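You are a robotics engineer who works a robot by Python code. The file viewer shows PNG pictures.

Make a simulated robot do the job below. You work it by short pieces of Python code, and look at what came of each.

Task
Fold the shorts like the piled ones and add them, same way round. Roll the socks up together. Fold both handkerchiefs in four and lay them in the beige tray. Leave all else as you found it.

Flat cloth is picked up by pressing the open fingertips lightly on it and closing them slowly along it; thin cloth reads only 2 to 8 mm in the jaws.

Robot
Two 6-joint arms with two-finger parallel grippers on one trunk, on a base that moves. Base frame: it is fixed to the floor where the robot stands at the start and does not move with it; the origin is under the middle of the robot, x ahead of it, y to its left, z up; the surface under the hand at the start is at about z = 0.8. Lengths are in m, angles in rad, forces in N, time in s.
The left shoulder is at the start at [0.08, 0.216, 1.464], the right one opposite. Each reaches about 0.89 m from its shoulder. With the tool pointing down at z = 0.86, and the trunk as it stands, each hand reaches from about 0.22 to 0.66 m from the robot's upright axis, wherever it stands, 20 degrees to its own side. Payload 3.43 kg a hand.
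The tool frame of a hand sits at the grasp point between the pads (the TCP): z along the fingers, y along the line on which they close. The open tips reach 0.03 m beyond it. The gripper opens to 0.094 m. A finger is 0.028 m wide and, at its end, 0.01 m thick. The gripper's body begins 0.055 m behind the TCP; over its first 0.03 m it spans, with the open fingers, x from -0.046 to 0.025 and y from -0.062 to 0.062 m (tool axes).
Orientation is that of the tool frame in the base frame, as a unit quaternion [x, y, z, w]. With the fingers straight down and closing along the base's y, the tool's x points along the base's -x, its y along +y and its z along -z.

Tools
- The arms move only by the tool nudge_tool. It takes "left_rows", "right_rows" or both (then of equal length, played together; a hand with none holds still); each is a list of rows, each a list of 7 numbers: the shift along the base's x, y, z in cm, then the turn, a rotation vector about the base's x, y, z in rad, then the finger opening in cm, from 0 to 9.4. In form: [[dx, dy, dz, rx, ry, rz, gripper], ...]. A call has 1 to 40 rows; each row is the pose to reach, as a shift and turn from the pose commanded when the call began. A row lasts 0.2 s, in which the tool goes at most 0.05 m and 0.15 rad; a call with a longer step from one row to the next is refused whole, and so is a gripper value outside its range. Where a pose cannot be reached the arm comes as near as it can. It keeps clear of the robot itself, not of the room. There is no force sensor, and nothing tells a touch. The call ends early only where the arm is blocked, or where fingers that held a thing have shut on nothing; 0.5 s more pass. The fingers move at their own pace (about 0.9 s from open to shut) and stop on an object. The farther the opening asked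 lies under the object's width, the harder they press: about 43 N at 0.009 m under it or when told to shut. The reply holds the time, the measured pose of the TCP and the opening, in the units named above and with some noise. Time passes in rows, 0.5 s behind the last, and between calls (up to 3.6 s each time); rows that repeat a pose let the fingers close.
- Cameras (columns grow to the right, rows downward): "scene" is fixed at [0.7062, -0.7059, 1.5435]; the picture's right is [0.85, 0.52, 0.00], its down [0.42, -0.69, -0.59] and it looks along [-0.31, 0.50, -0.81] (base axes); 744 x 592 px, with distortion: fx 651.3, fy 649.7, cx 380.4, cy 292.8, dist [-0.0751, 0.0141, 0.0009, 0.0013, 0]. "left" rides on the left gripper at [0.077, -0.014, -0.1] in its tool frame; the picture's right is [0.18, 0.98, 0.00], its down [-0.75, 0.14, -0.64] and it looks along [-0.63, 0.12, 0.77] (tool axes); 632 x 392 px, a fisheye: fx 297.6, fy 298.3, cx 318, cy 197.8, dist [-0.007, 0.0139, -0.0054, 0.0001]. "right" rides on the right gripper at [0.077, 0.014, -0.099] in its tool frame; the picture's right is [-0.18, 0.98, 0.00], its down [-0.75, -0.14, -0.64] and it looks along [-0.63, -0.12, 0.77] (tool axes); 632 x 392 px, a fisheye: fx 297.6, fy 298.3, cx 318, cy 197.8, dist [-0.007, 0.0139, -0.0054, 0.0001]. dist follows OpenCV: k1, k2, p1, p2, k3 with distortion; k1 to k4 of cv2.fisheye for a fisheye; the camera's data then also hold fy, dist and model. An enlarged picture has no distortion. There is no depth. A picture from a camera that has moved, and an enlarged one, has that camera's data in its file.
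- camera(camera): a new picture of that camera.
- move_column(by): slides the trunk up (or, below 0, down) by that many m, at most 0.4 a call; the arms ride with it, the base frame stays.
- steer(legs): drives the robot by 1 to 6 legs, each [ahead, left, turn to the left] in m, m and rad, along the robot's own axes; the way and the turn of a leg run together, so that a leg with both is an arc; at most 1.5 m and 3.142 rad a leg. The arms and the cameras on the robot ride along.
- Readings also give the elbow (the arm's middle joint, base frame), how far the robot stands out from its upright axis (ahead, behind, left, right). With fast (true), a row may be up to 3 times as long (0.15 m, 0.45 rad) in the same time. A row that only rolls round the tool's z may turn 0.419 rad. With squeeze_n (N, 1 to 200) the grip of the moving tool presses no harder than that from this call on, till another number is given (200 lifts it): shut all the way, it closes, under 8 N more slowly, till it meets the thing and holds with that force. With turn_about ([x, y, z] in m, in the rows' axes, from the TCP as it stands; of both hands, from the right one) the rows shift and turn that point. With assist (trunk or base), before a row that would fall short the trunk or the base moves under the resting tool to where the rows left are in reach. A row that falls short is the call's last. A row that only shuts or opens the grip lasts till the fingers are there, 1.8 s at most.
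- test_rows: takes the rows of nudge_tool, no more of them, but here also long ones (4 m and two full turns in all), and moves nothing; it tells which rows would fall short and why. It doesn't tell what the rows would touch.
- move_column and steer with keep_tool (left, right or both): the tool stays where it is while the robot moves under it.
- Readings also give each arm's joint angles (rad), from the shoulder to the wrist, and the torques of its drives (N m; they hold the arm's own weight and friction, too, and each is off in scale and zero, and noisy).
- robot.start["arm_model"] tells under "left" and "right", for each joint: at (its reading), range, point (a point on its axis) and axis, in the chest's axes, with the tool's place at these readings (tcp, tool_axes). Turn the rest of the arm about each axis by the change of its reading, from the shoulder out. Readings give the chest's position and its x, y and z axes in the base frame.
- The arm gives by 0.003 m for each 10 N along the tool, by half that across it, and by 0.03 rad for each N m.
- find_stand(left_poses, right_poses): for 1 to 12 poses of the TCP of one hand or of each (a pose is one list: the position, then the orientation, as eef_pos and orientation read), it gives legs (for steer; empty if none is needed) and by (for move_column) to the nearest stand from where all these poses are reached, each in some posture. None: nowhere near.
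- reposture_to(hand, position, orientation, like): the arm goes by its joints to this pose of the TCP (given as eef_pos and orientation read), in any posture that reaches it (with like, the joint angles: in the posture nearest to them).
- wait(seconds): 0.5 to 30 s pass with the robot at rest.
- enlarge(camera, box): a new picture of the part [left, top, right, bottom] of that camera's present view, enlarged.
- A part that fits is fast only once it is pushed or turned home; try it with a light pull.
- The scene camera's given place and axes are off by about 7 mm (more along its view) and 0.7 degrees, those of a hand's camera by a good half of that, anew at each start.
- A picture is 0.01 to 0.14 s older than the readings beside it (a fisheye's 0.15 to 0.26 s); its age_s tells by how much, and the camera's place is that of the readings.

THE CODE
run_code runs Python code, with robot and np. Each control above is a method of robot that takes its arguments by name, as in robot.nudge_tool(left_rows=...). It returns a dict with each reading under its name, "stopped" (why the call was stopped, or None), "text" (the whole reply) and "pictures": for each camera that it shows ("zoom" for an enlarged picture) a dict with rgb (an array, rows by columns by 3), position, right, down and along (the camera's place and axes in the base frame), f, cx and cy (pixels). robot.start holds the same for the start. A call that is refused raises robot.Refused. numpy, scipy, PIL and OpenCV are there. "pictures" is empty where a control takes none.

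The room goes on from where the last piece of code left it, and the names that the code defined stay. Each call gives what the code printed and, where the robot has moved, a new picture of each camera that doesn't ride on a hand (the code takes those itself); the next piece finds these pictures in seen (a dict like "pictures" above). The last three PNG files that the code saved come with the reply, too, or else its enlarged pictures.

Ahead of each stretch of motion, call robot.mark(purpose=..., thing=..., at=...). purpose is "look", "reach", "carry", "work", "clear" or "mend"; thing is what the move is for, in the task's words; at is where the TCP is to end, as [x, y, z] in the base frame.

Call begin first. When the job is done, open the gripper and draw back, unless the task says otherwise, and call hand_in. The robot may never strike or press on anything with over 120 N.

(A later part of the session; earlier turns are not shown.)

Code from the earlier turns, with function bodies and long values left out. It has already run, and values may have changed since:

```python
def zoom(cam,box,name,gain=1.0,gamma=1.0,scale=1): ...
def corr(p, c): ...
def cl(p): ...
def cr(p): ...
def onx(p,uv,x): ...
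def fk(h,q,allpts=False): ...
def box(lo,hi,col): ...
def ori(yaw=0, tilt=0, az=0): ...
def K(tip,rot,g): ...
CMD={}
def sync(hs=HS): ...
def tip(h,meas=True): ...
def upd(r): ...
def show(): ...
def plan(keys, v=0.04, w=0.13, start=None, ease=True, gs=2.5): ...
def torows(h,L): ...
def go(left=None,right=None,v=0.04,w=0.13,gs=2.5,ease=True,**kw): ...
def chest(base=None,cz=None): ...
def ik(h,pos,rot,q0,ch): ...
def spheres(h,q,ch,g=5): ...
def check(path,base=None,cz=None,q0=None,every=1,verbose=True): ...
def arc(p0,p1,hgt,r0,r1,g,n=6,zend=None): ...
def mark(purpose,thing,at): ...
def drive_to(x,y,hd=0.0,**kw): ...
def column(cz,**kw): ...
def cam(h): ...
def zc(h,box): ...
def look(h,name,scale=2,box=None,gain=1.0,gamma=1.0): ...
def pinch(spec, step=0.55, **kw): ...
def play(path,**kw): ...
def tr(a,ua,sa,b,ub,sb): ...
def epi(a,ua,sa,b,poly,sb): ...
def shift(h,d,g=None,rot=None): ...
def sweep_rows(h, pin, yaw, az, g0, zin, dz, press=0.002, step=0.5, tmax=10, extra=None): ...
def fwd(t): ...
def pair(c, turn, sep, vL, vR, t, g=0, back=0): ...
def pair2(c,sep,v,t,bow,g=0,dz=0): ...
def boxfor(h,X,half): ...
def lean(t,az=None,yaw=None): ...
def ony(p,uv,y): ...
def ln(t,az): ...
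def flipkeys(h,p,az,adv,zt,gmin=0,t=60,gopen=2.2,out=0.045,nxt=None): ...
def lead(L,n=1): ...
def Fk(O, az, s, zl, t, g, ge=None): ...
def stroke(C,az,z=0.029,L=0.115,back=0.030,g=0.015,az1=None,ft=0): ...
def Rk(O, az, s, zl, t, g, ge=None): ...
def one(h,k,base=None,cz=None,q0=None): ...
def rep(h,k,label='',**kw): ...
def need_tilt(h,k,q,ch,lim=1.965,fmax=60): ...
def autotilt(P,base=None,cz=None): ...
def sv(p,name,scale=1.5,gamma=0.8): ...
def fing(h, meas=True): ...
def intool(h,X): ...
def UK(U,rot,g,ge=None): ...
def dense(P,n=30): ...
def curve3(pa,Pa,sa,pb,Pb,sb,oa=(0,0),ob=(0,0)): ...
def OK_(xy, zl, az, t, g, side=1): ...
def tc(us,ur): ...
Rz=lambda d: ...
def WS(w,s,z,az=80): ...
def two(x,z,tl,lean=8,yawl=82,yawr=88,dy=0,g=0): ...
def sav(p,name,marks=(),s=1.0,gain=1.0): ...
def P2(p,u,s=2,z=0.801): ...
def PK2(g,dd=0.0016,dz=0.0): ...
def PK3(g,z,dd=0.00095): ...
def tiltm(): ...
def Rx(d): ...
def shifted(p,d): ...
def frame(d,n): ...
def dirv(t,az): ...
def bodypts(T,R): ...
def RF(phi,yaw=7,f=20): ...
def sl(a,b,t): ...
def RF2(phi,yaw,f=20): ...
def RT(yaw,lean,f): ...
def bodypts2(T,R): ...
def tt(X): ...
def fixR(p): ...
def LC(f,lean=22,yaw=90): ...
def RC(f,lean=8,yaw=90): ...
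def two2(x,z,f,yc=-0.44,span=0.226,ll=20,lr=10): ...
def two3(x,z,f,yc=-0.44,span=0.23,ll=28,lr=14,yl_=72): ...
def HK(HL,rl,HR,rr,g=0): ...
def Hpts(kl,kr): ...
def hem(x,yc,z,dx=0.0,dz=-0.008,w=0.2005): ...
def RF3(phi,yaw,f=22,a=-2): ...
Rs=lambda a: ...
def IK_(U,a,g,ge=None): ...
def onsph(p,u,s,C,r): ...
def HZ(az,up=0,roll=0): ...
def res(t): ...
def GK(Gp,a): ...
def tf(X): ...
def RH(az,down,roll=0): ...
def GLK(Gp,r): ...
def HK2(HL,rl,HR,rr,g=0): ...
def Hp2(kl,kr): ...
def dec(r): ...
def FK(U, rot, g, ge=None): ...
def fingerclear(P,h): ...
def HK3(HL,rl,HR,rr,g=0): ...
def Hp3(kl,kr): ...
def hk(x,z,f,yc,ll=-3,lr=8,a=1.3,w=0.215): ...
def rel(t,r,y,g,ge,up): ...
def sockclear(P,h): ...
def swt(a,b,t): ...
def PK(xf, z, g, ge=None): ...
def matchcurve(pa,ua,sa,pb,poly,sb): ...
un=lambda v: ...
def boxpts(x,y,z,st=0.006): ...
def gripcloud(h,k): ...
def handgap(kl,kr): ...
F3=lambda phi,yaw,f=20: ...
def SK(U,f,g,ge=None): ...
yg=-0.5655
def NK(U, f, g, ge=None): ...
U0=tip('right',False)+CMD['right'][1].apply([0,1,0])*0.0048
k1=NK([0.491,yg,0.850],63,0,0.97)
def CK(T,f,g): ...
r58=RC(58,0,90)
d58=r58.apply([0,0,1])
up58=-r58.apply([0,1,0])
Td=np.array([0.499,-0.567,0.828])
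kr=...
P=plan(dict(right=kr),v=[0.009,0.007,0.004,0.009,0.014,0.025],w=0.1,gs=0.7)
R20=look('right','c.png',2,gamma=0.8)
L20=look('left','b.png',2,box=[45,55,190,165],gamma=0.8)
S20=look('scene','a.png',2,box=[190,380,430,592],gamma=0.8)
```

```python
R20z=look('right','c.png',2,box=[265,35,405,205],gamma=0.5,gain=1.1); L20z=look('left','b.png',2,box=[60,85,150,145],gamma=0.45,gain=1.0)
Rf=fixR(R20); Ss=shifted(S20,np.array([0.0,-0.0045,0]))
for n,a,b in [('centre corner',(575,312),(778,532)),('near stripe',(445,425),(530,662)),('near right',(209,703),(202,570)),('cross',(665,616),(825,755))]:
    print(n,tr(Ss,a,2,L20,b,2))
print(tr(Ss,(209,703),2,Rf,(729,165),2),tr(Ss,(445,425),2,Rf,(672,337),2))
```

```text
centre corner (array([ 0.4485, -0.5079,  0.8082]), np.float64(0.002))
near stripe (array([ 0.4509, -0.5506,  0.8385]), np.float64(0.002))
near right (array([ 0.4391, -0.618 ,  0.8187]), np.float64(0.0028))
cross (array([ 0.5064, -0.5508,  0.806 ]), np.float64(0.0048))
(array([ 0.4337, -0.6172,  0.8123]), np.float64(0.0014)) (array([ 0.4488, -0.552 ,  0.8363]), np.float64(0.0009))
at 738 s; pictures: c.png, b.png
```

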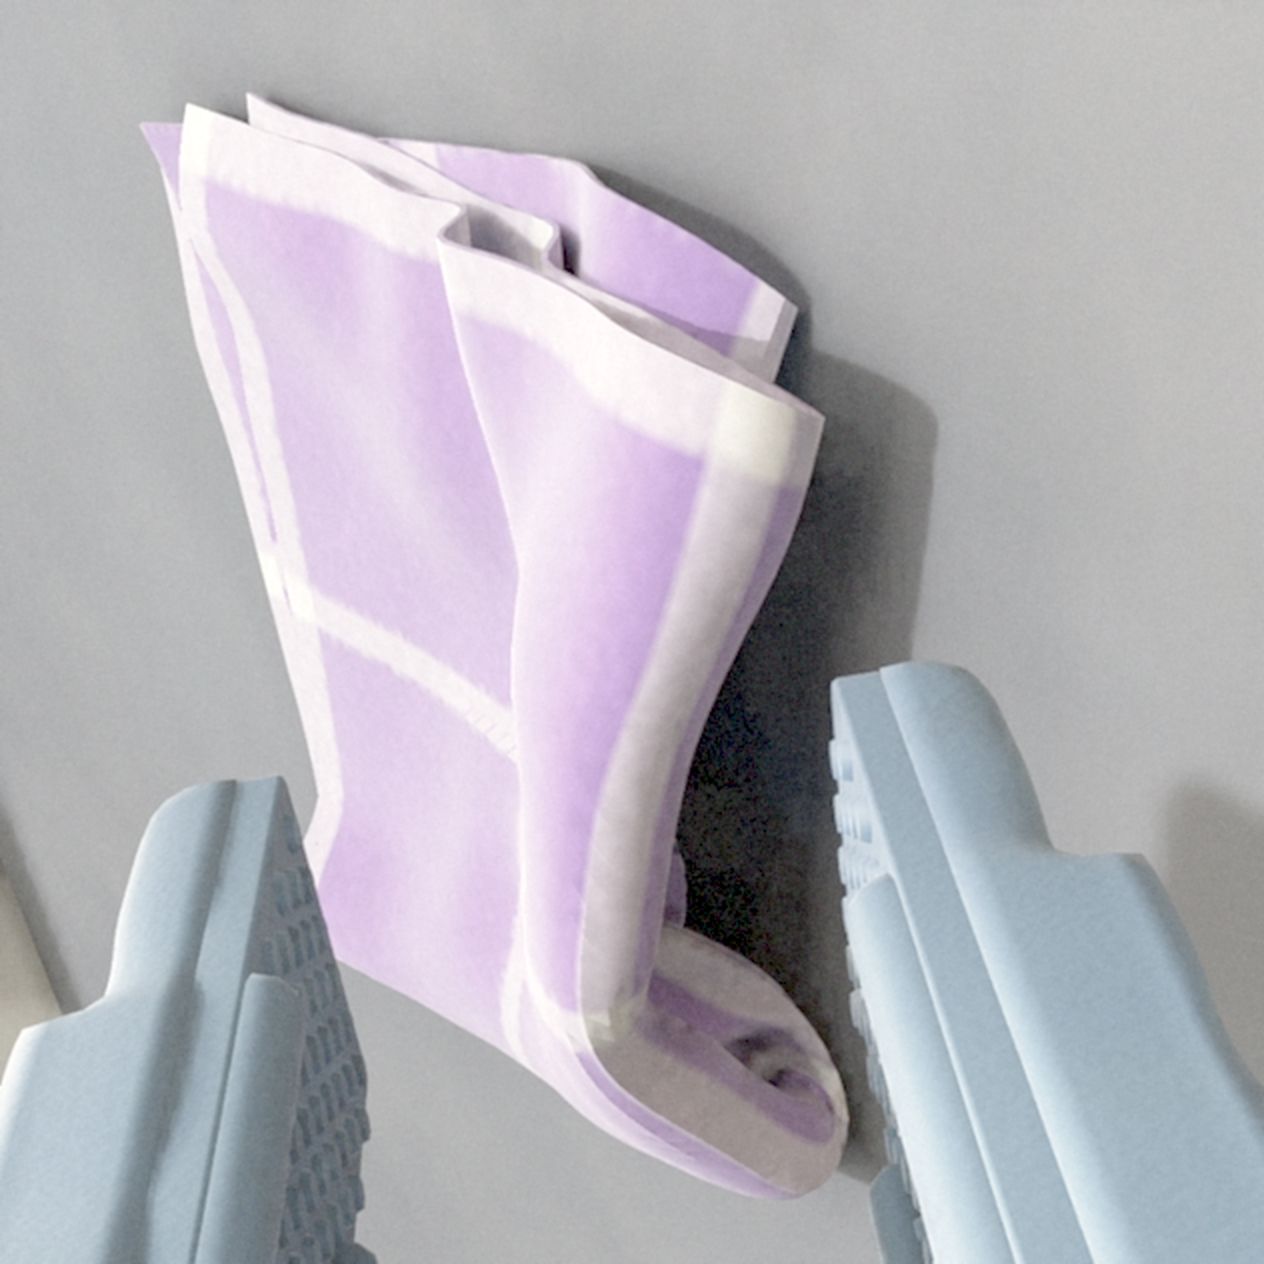

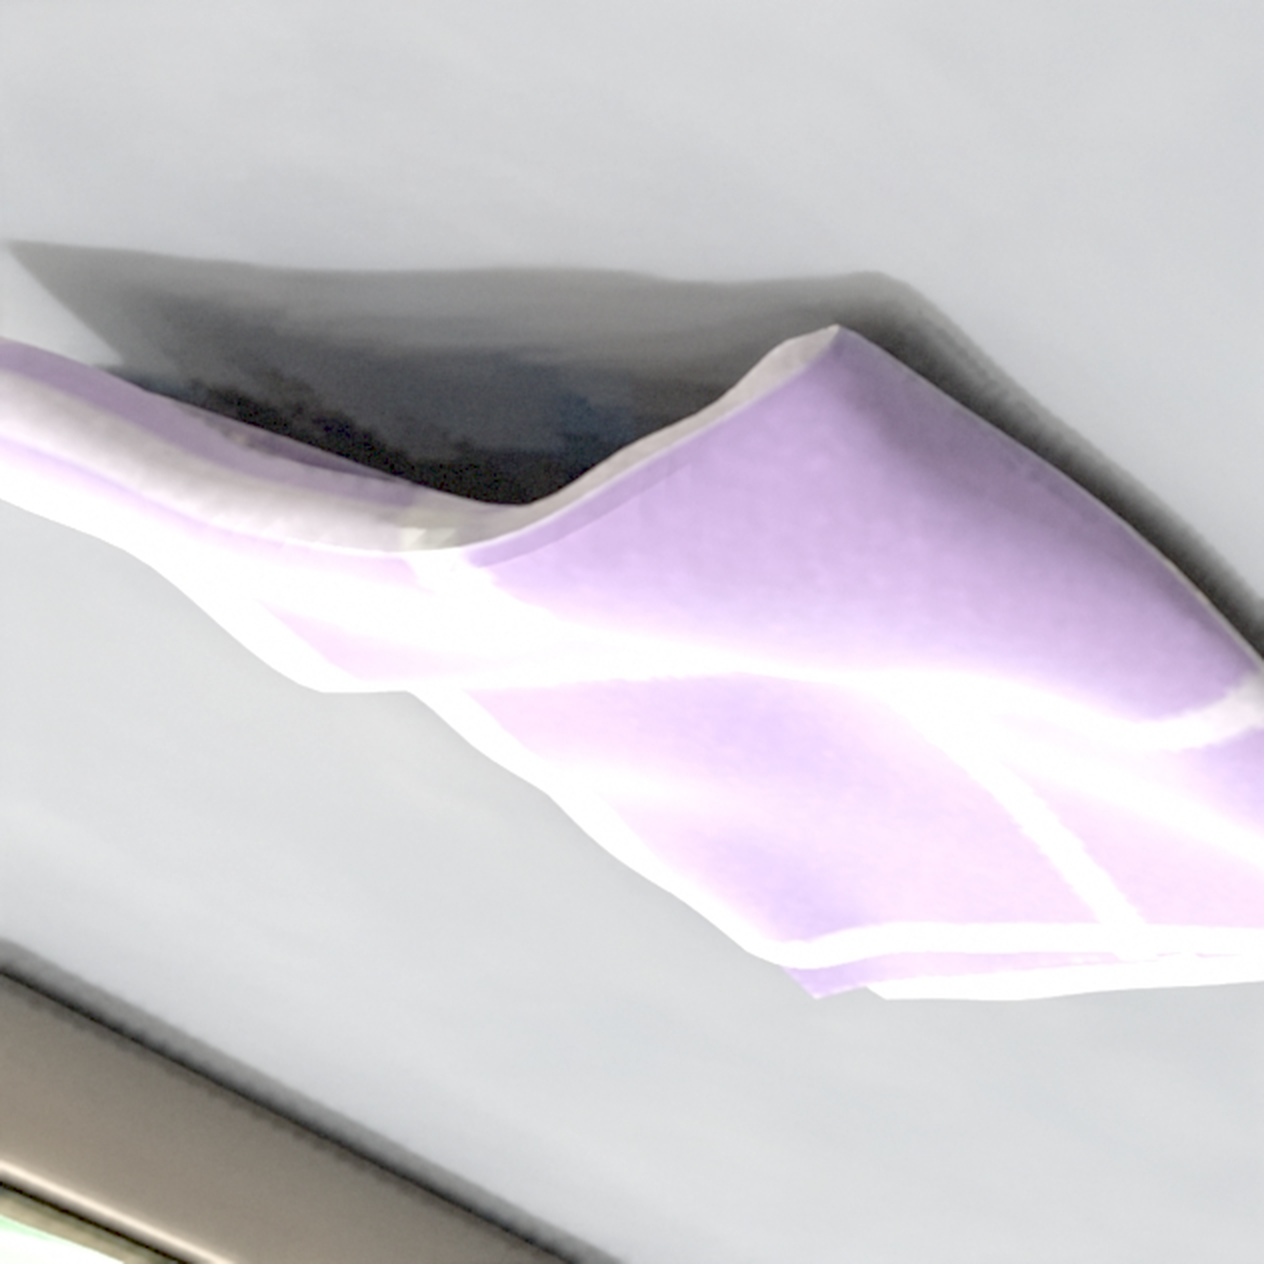

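```python
for u in ((575,312),(640,335),(700,350),(770,365),(850,400)): print(u,P2(Ss,u,2,0.812))
for u in ((778,532),(880,590),(960,655),(1040,745)): print(u,P2(L20,u,2,0.806))
Rq=RT(6,10,3); r0=CMD['left'][1]
kl=[K([0.445,-0.40,0.915],sl(r0,Rq,0.55),3.5),K([0.467,-0.49,0.868],Rq,3.5),K([0.470,-0.511,0.846],Rq,3.5)]
P=plan(dict(left=kl),v=[0.042,0.036,0.018],w=0.13); print(len(P['left'])); q=check(P,every=3)
print([round(handgap(k,CMD['right']),3) for k in P['left'][-4:]], round(handgap(K([0.470,-0.515,0.804],Rq,3.5),CMD['right']),3))
print(robot.test_rows(left_rows=torows('left',P['left']))['text'])
```

```text
(575, 312) [ 0.4482 -0.5102  0.812 ]
(640, 335) [ 0.4636 -0.5072  0.812 ]
(700, 350) [ 0.477  -0.5032  0.812 ]
(770, 365) [ 0.4921 -0.4982  0.812 ]
(850, 400) [ 0.5115 -0.4958  0.812 ]
(778, 532) [ 0.4513 -0.5085  0.806 ]
(880, 590) [ 0.4661 -0.4982  0.806 ]
(960, 655) [ 0.4839 -0.4931  0.806 ]
(1040, 745) [ 0.5115 -0.4924  0.806 ]
8
 0 | l [-0.01 -0.25  2.39  0.00 -1.76 -0.19] e0.000 wall0.377 sill0.38 tab0.219 | gap 0.206
 3 | l [-0.31 -0.05  2.06  0.04 -1.82  0.33] e0.000 wall0.331 sill0.29 tab0.173 | gap 0.119
 6 | l [-0.42  0.08  1.76  0.12 -1.71  0.57] e0.000 wall0.302 sill0.26 tab0.123 | gap 0.050
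 7 | l [-0.43  0.09  1.74  0.12 -1.69  0.58] e0.000 wall0.301 sill0.26 tab0.116 | gap 0.044
[0.065, 0.046, 0.03, 0.023] 0.012
every row is in reach
at 738 s; pictures: scene
```

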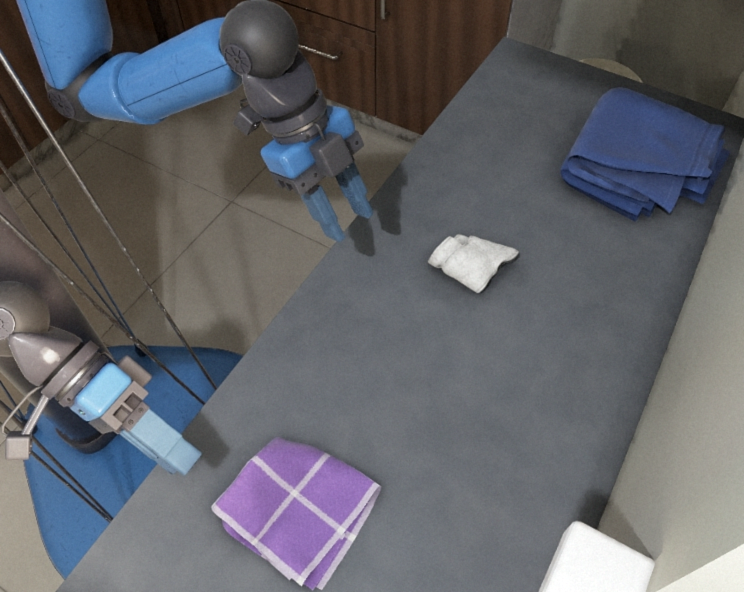

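```python
Rq=RT(12,10,3)
kl=[K([0.445,-0.40,0.915],sl(r0,Rq,0.55),3.5),K([0.463,-0.485,0.868],Rq,3.5),K([0.4665,-0.506,0.843],Rq,3.5)]
kr=[K([0.402,-0.618,0.862],RC(55,0,90),4.3),K([0.40,-0.632,0.855],RC(56,0,90),4.5),K([0.40,-0.634,0.853],RC(56,0,90),4.5)]
P=plan(dict(left=kl,right=kr),v=[0.042,0.036,0.018],w=0.13)
g_=[round(handgap(a,b),3) for a,b in zip(P['left'],P['right'])]; print(g_, round(handgap(K([0.4665,-0.515,0.804],Rq,3.5),kr[-1]),3))
if min(g_)>0.02:
    mark('mend','purple handkerchief',kl[-1][0])
    print(play(P)); show()
    R21=look('right','c.png',2,box=[265,35,445,235],gamma=0.55,gain=1.1); L21=look('left','b.png',2,gamma=0.9)
```

```text
[0.193, 0.163, 0.139, 0.116, 0.09, 0.073, 0.058, 0.052] 0.032
True
left tip [ 0.4669 -0.5069  0.8433] err mm [ 0.4 -0.9  0.3] rot 0.003 open 0.0352 q [-0.433, 0.061, 0.0, 1.763, 0.106, -1.67, 0.681] tau [-0.46, 9.29, 1.13, 8.53, 0.24, 0.3, 0.07]
right tip [ 0.3994 -0.6348  0.8529] err mm [-0.6 -0.8 -0.1] rot 0.001 open 0.0439 q [-0.796, -0.567, 0.0, 2.0, -0.888, -0.85, -0.382] tau [0.04, -1.63, -0.15, 4.92, -0.82, 0.59, -0.18]
t 739.7 base [0.0232, -0.519, -0.014] chest [0.0241, -0.5213, 1.3905]
at 740 s; pictures: scene, c.png, b.png
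```

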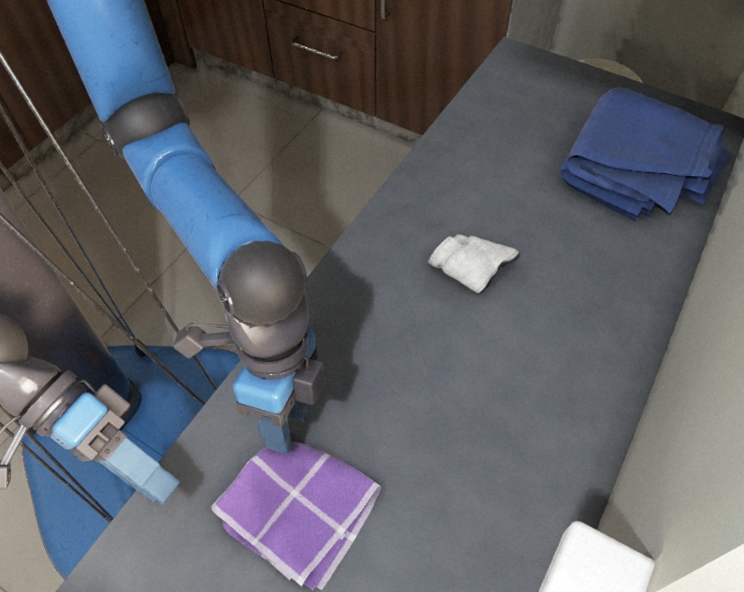

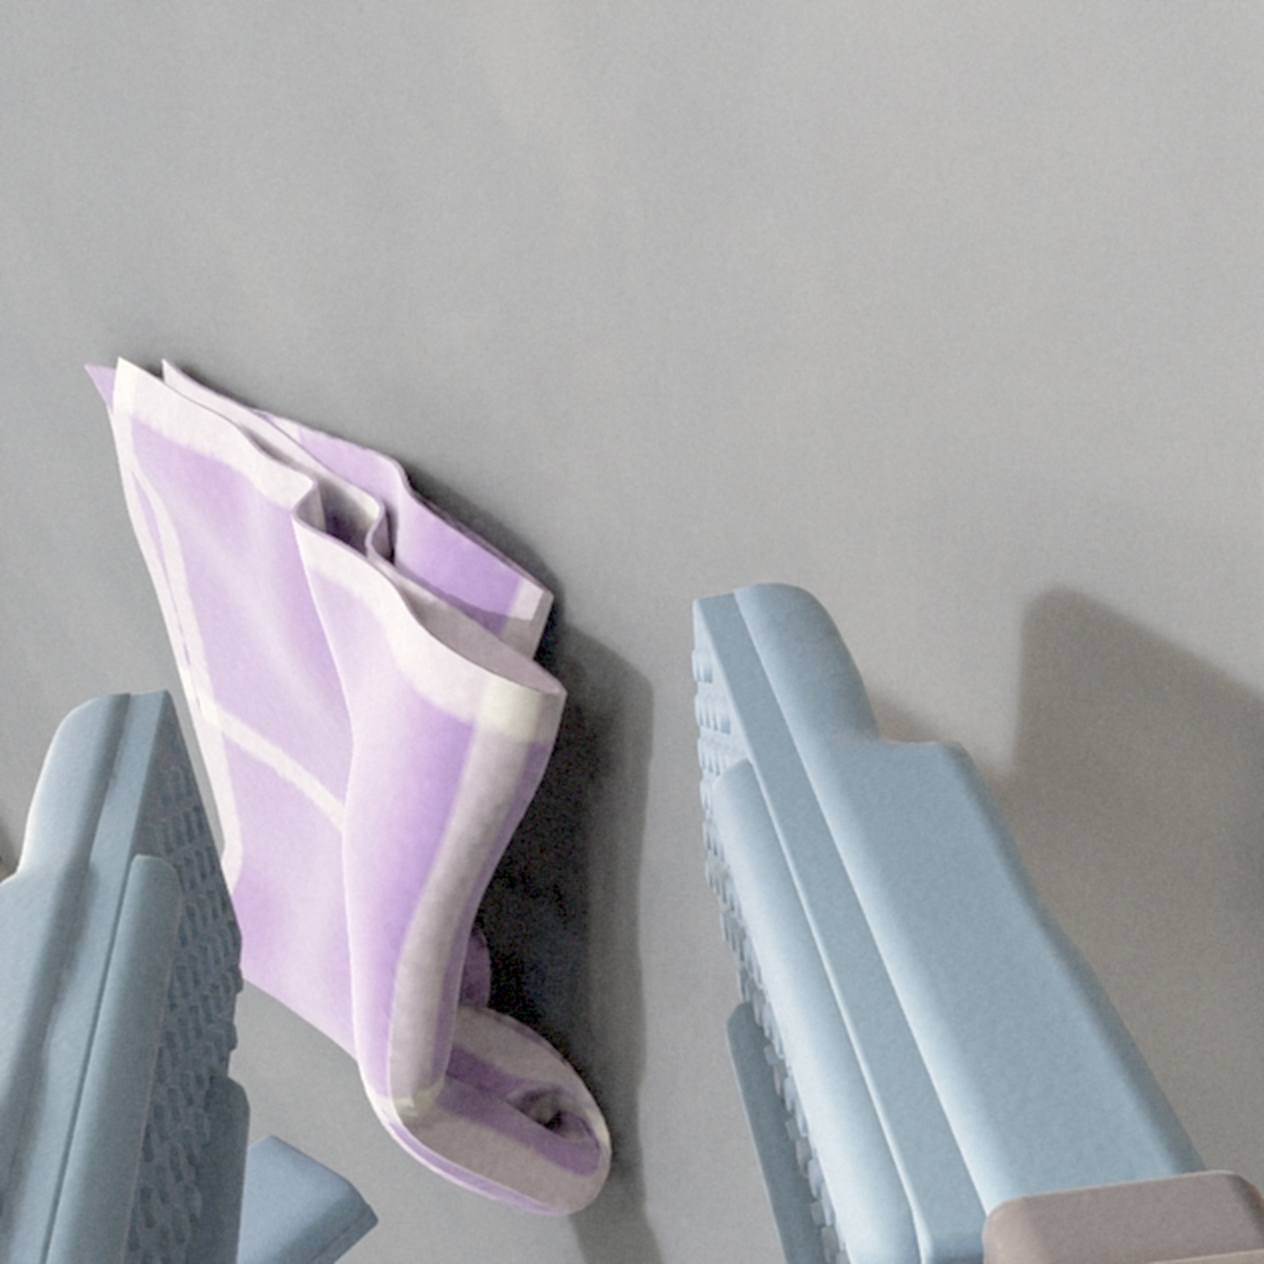

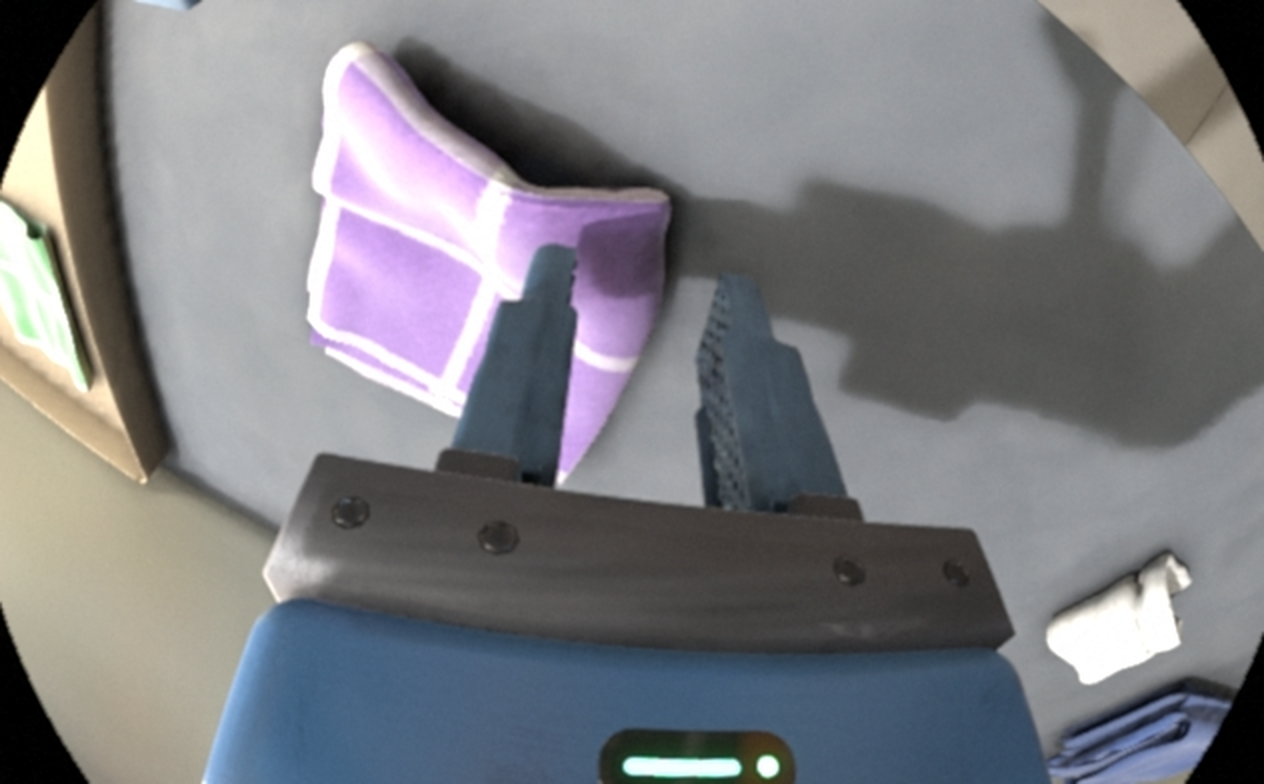

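```python
for u in ((668,198),(665,280),(640,360)): print(u,P2(L21,u,2,0.808))
def QK(z,lean,g,ge=None):   # inner (-y) finger's inner tip edge fixed
    r=RT(12,lean,2); ge=g if ge is None else ge
    return K(np.array([0.470,-0.526,z])+r.apply([0,1,0])*ge/200,r,g)
rows=[QK(0.836,10,3.6),QK(0.824,9,3.6),QK(0.814,8.5,3.6),QK(0.8085,8,3.6),QK(0.8062,8,3.6)]
for g in (3.1,2.6,2.1,1.6,1.1,0.6,0.0):
    ge=max(1.1,min(3.6,g+0.38)); z=0.8062-0.0012*(3.6-ge)/2.5; lean=np.degrees(np.arcsin((z-0.8004)/(ge/100+0.006)))
    rows.append(QK(z,lean,g,ge))
rows+=[QK(0.8062,16.5,0,1.1),QK(0.808,17,0,1.1)]
print([round(float(gripcloud('left',k)[:,2].min()),4) for k in rows], round(min(handgap(k,CMD['right']) for k in rows),3))
mark('mend','purple handkerchief',rows[-1][0])
print(play(dict(left=rows))); show()
R22=look('right','c.png',2,box=[265,35,445,235],gamma=0.55,gain=1.1); L22=look('left','b.png',2,gamma=0.9); S22=look('scene','a.png',2,box=[190,380,430,592],gamma=0.8)
```

```text
(668, 198) [ 0.4512 -0.51    0.808 ]
(665, 280) [ 0.4767 -0.4995  0.808 ]
(640, 360) [ 0.5097 -0.494   0.808 ]
[0.8274, 0.8162, 0.8066, 0.8015, 0.7992, 0.7995, 0.7994, 0.7994, 0.7993, 0.7992, 0.7993, 0.7995, 0.8005, 0.8021] 0.035
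True
left tip [ 0.4694 -0.5216  0.8077] err mm [ 0.5 -0.7  1.4] rot 0.004 open 0.0025 q [-0.4, 0.04, 0.0, 1.655, 0.22, -1.489, 0.63] tau [-0.39, 8.73, 1.01, 8.16, -0.04, 0.21, 0.14]
right tip [ 0.3996 -0.6349  0.8525] err mm [-0.4 -0.9 -0.5] rot 0.001 open 0.0439 q [-0.794, -0.567, 0.0, 1.998, -0.888, -0.848, -0.382] tau [0.1, -1.81, -0.06, 5.12, -0.84, 0.62, -0.18]
t 743.8 base [0.0233, -0.519, -0.014] chest [0.0239, -0.5214, 1.3904]
at 744 s; pictures: scene, c.png, b.png, a.png
```

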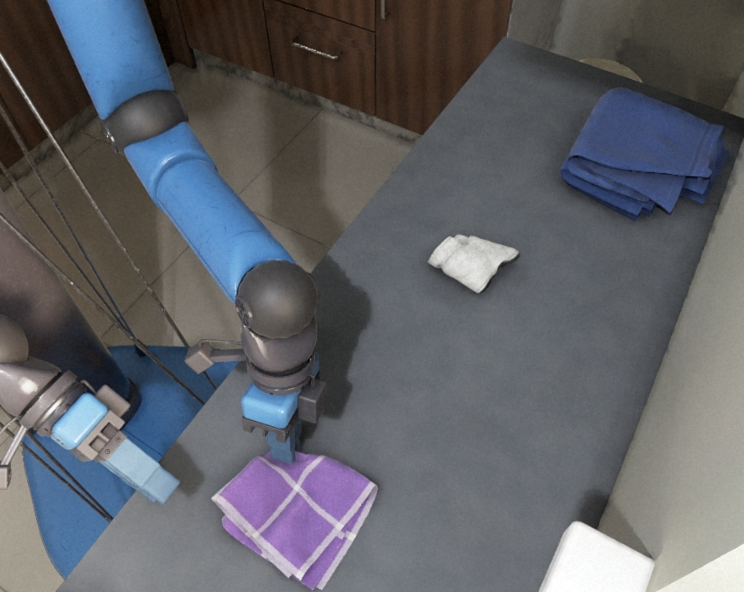

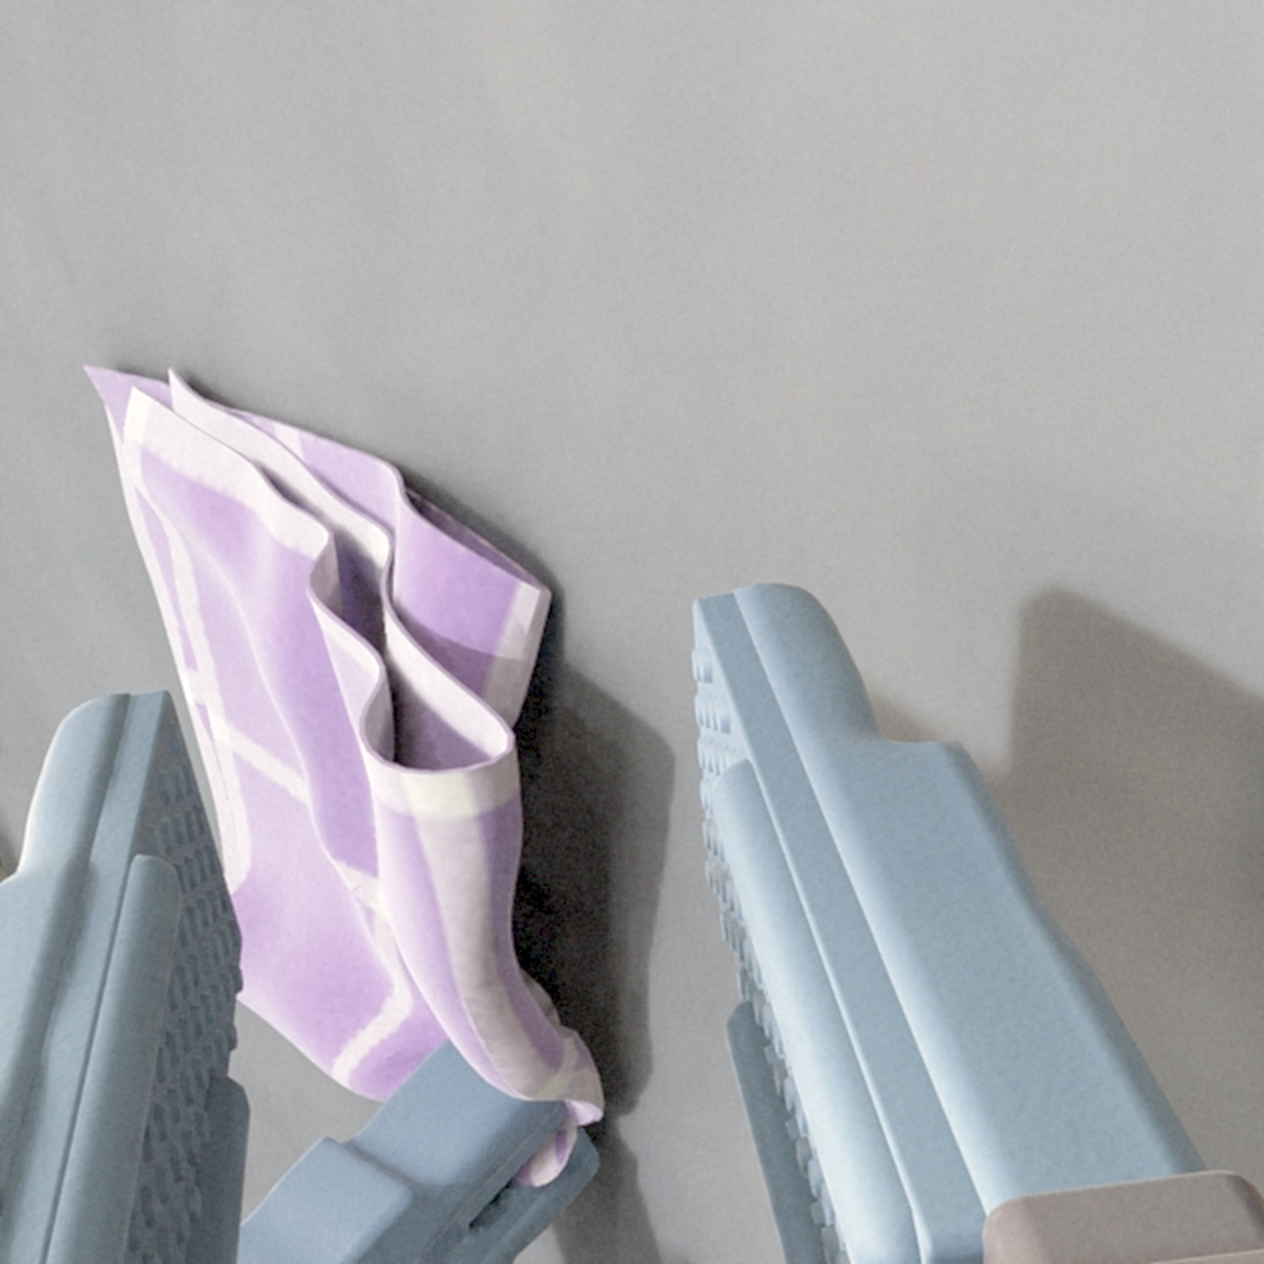

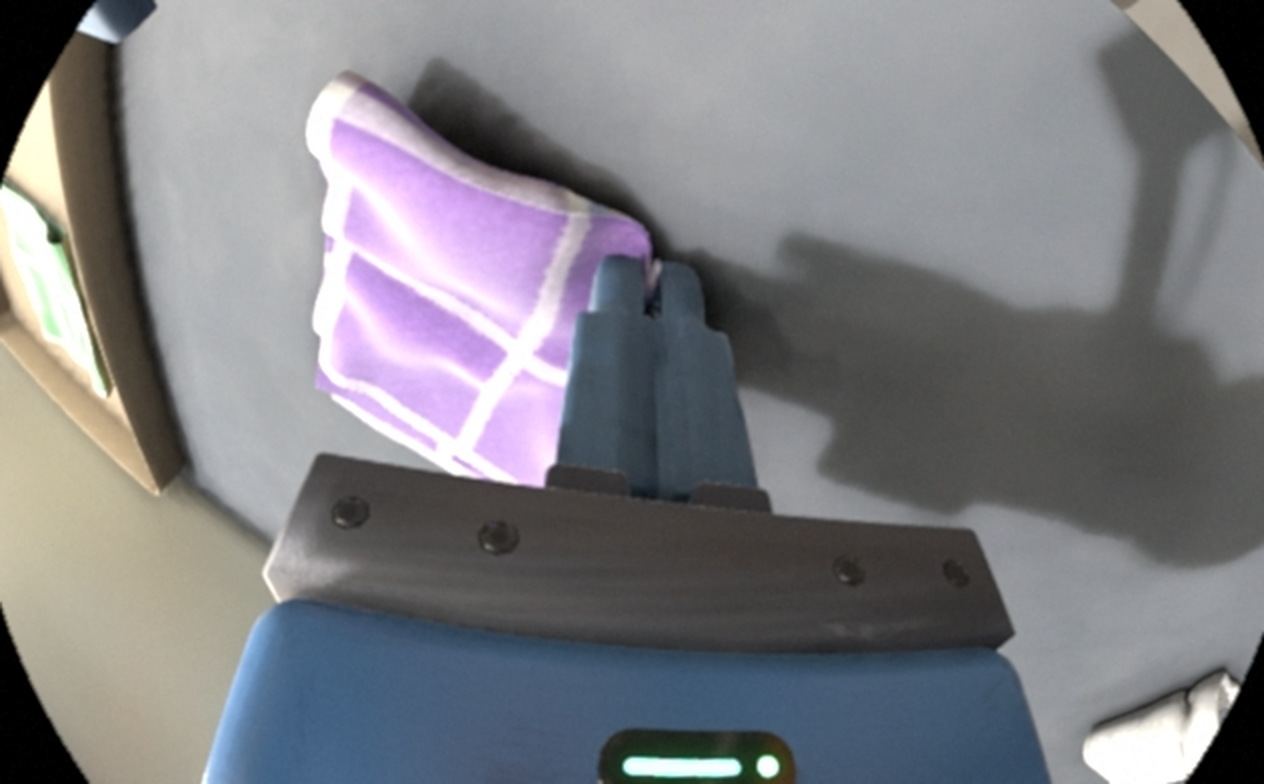

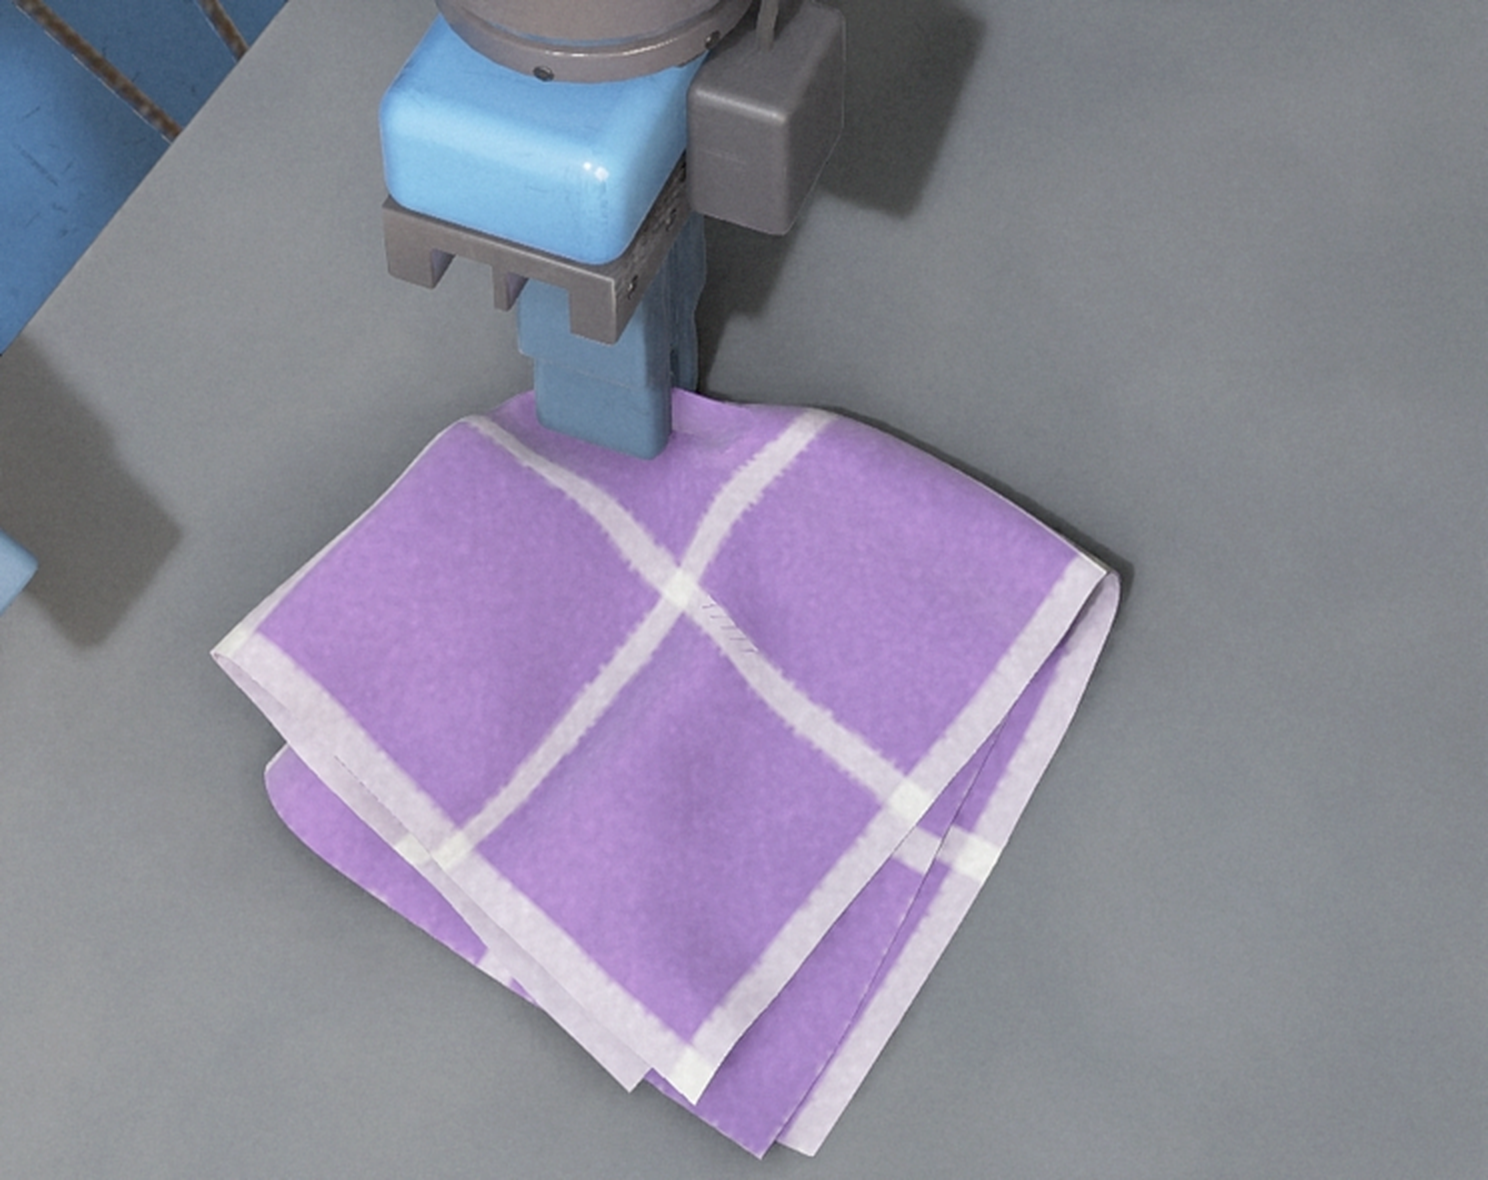

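```python
T0=tip('left',False)
kl=[K(T0+[0,0.001,0.02],RT(12,22,4),0),K(T0+[0.002,0.003,0.062],RT(14,36,10),0)]
P=plan(dict(left=kl),v=0.013,w=0.1); print(len(P['left'])); q=check(P,every=3)
mark('mend','purple handkerchief',kl[-1][0])
print(play(P)); show()
R23=look('right','c.png',2,box=[245,55,445,255],gamma=0.6,gain=1.1); L23=look('left','b.png',2,gamma=0.9); S23=look('scene','a.png',2,box=[190,380,430,592],gamma=0.8)
```

```text
5
 0 | l [-0.39  0.02  1.69  0.24 -1.48  0.63] e0.000 wall0.308 sill0.28 tab0.075 | gap 0.074
 3 | l [-0.31 -0.11  1.88  0.40 -1.33  0.60] e0.000 wall0.326 sill0.29 tab0.100 | gap 0.091
 4 | l [-0.29 -0.14  1.91  0.43 -1.29  0.59] e0.000 wall0.330 sill0.29 tab0.103 | gap 0.095
True
left tip [ 0.4709 -0.5185  0.8689] err mm [-0.  -0.6  0.5] rot 0.002 open 0.0025 q [-0.284, -0.14, 0.0, 1.918, 0.438, -1.293, 0.585] tau [-0.28, 6.59, 0.87, 9.23, 0.56, 0.6, 0.07]
right tip [ 0.3995 -0.6348  0.8524] err mm [-0.5 -0.8 -0.6] rot 0.002 open 0.0439 q [-0.794, -0.567, 0.0, 1.998, -0.888, -0.848, -0.382] tau [0.07, -1.41, -0.12, 5.11, -0.87, 0.53, -0.2]
t 745.3 base [0.0232, -0.5191, -0.014] chest [0.0241, -0.5213, 1.3905]
at 745 s; pictures: scene, c.png, b.png, a.png
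```

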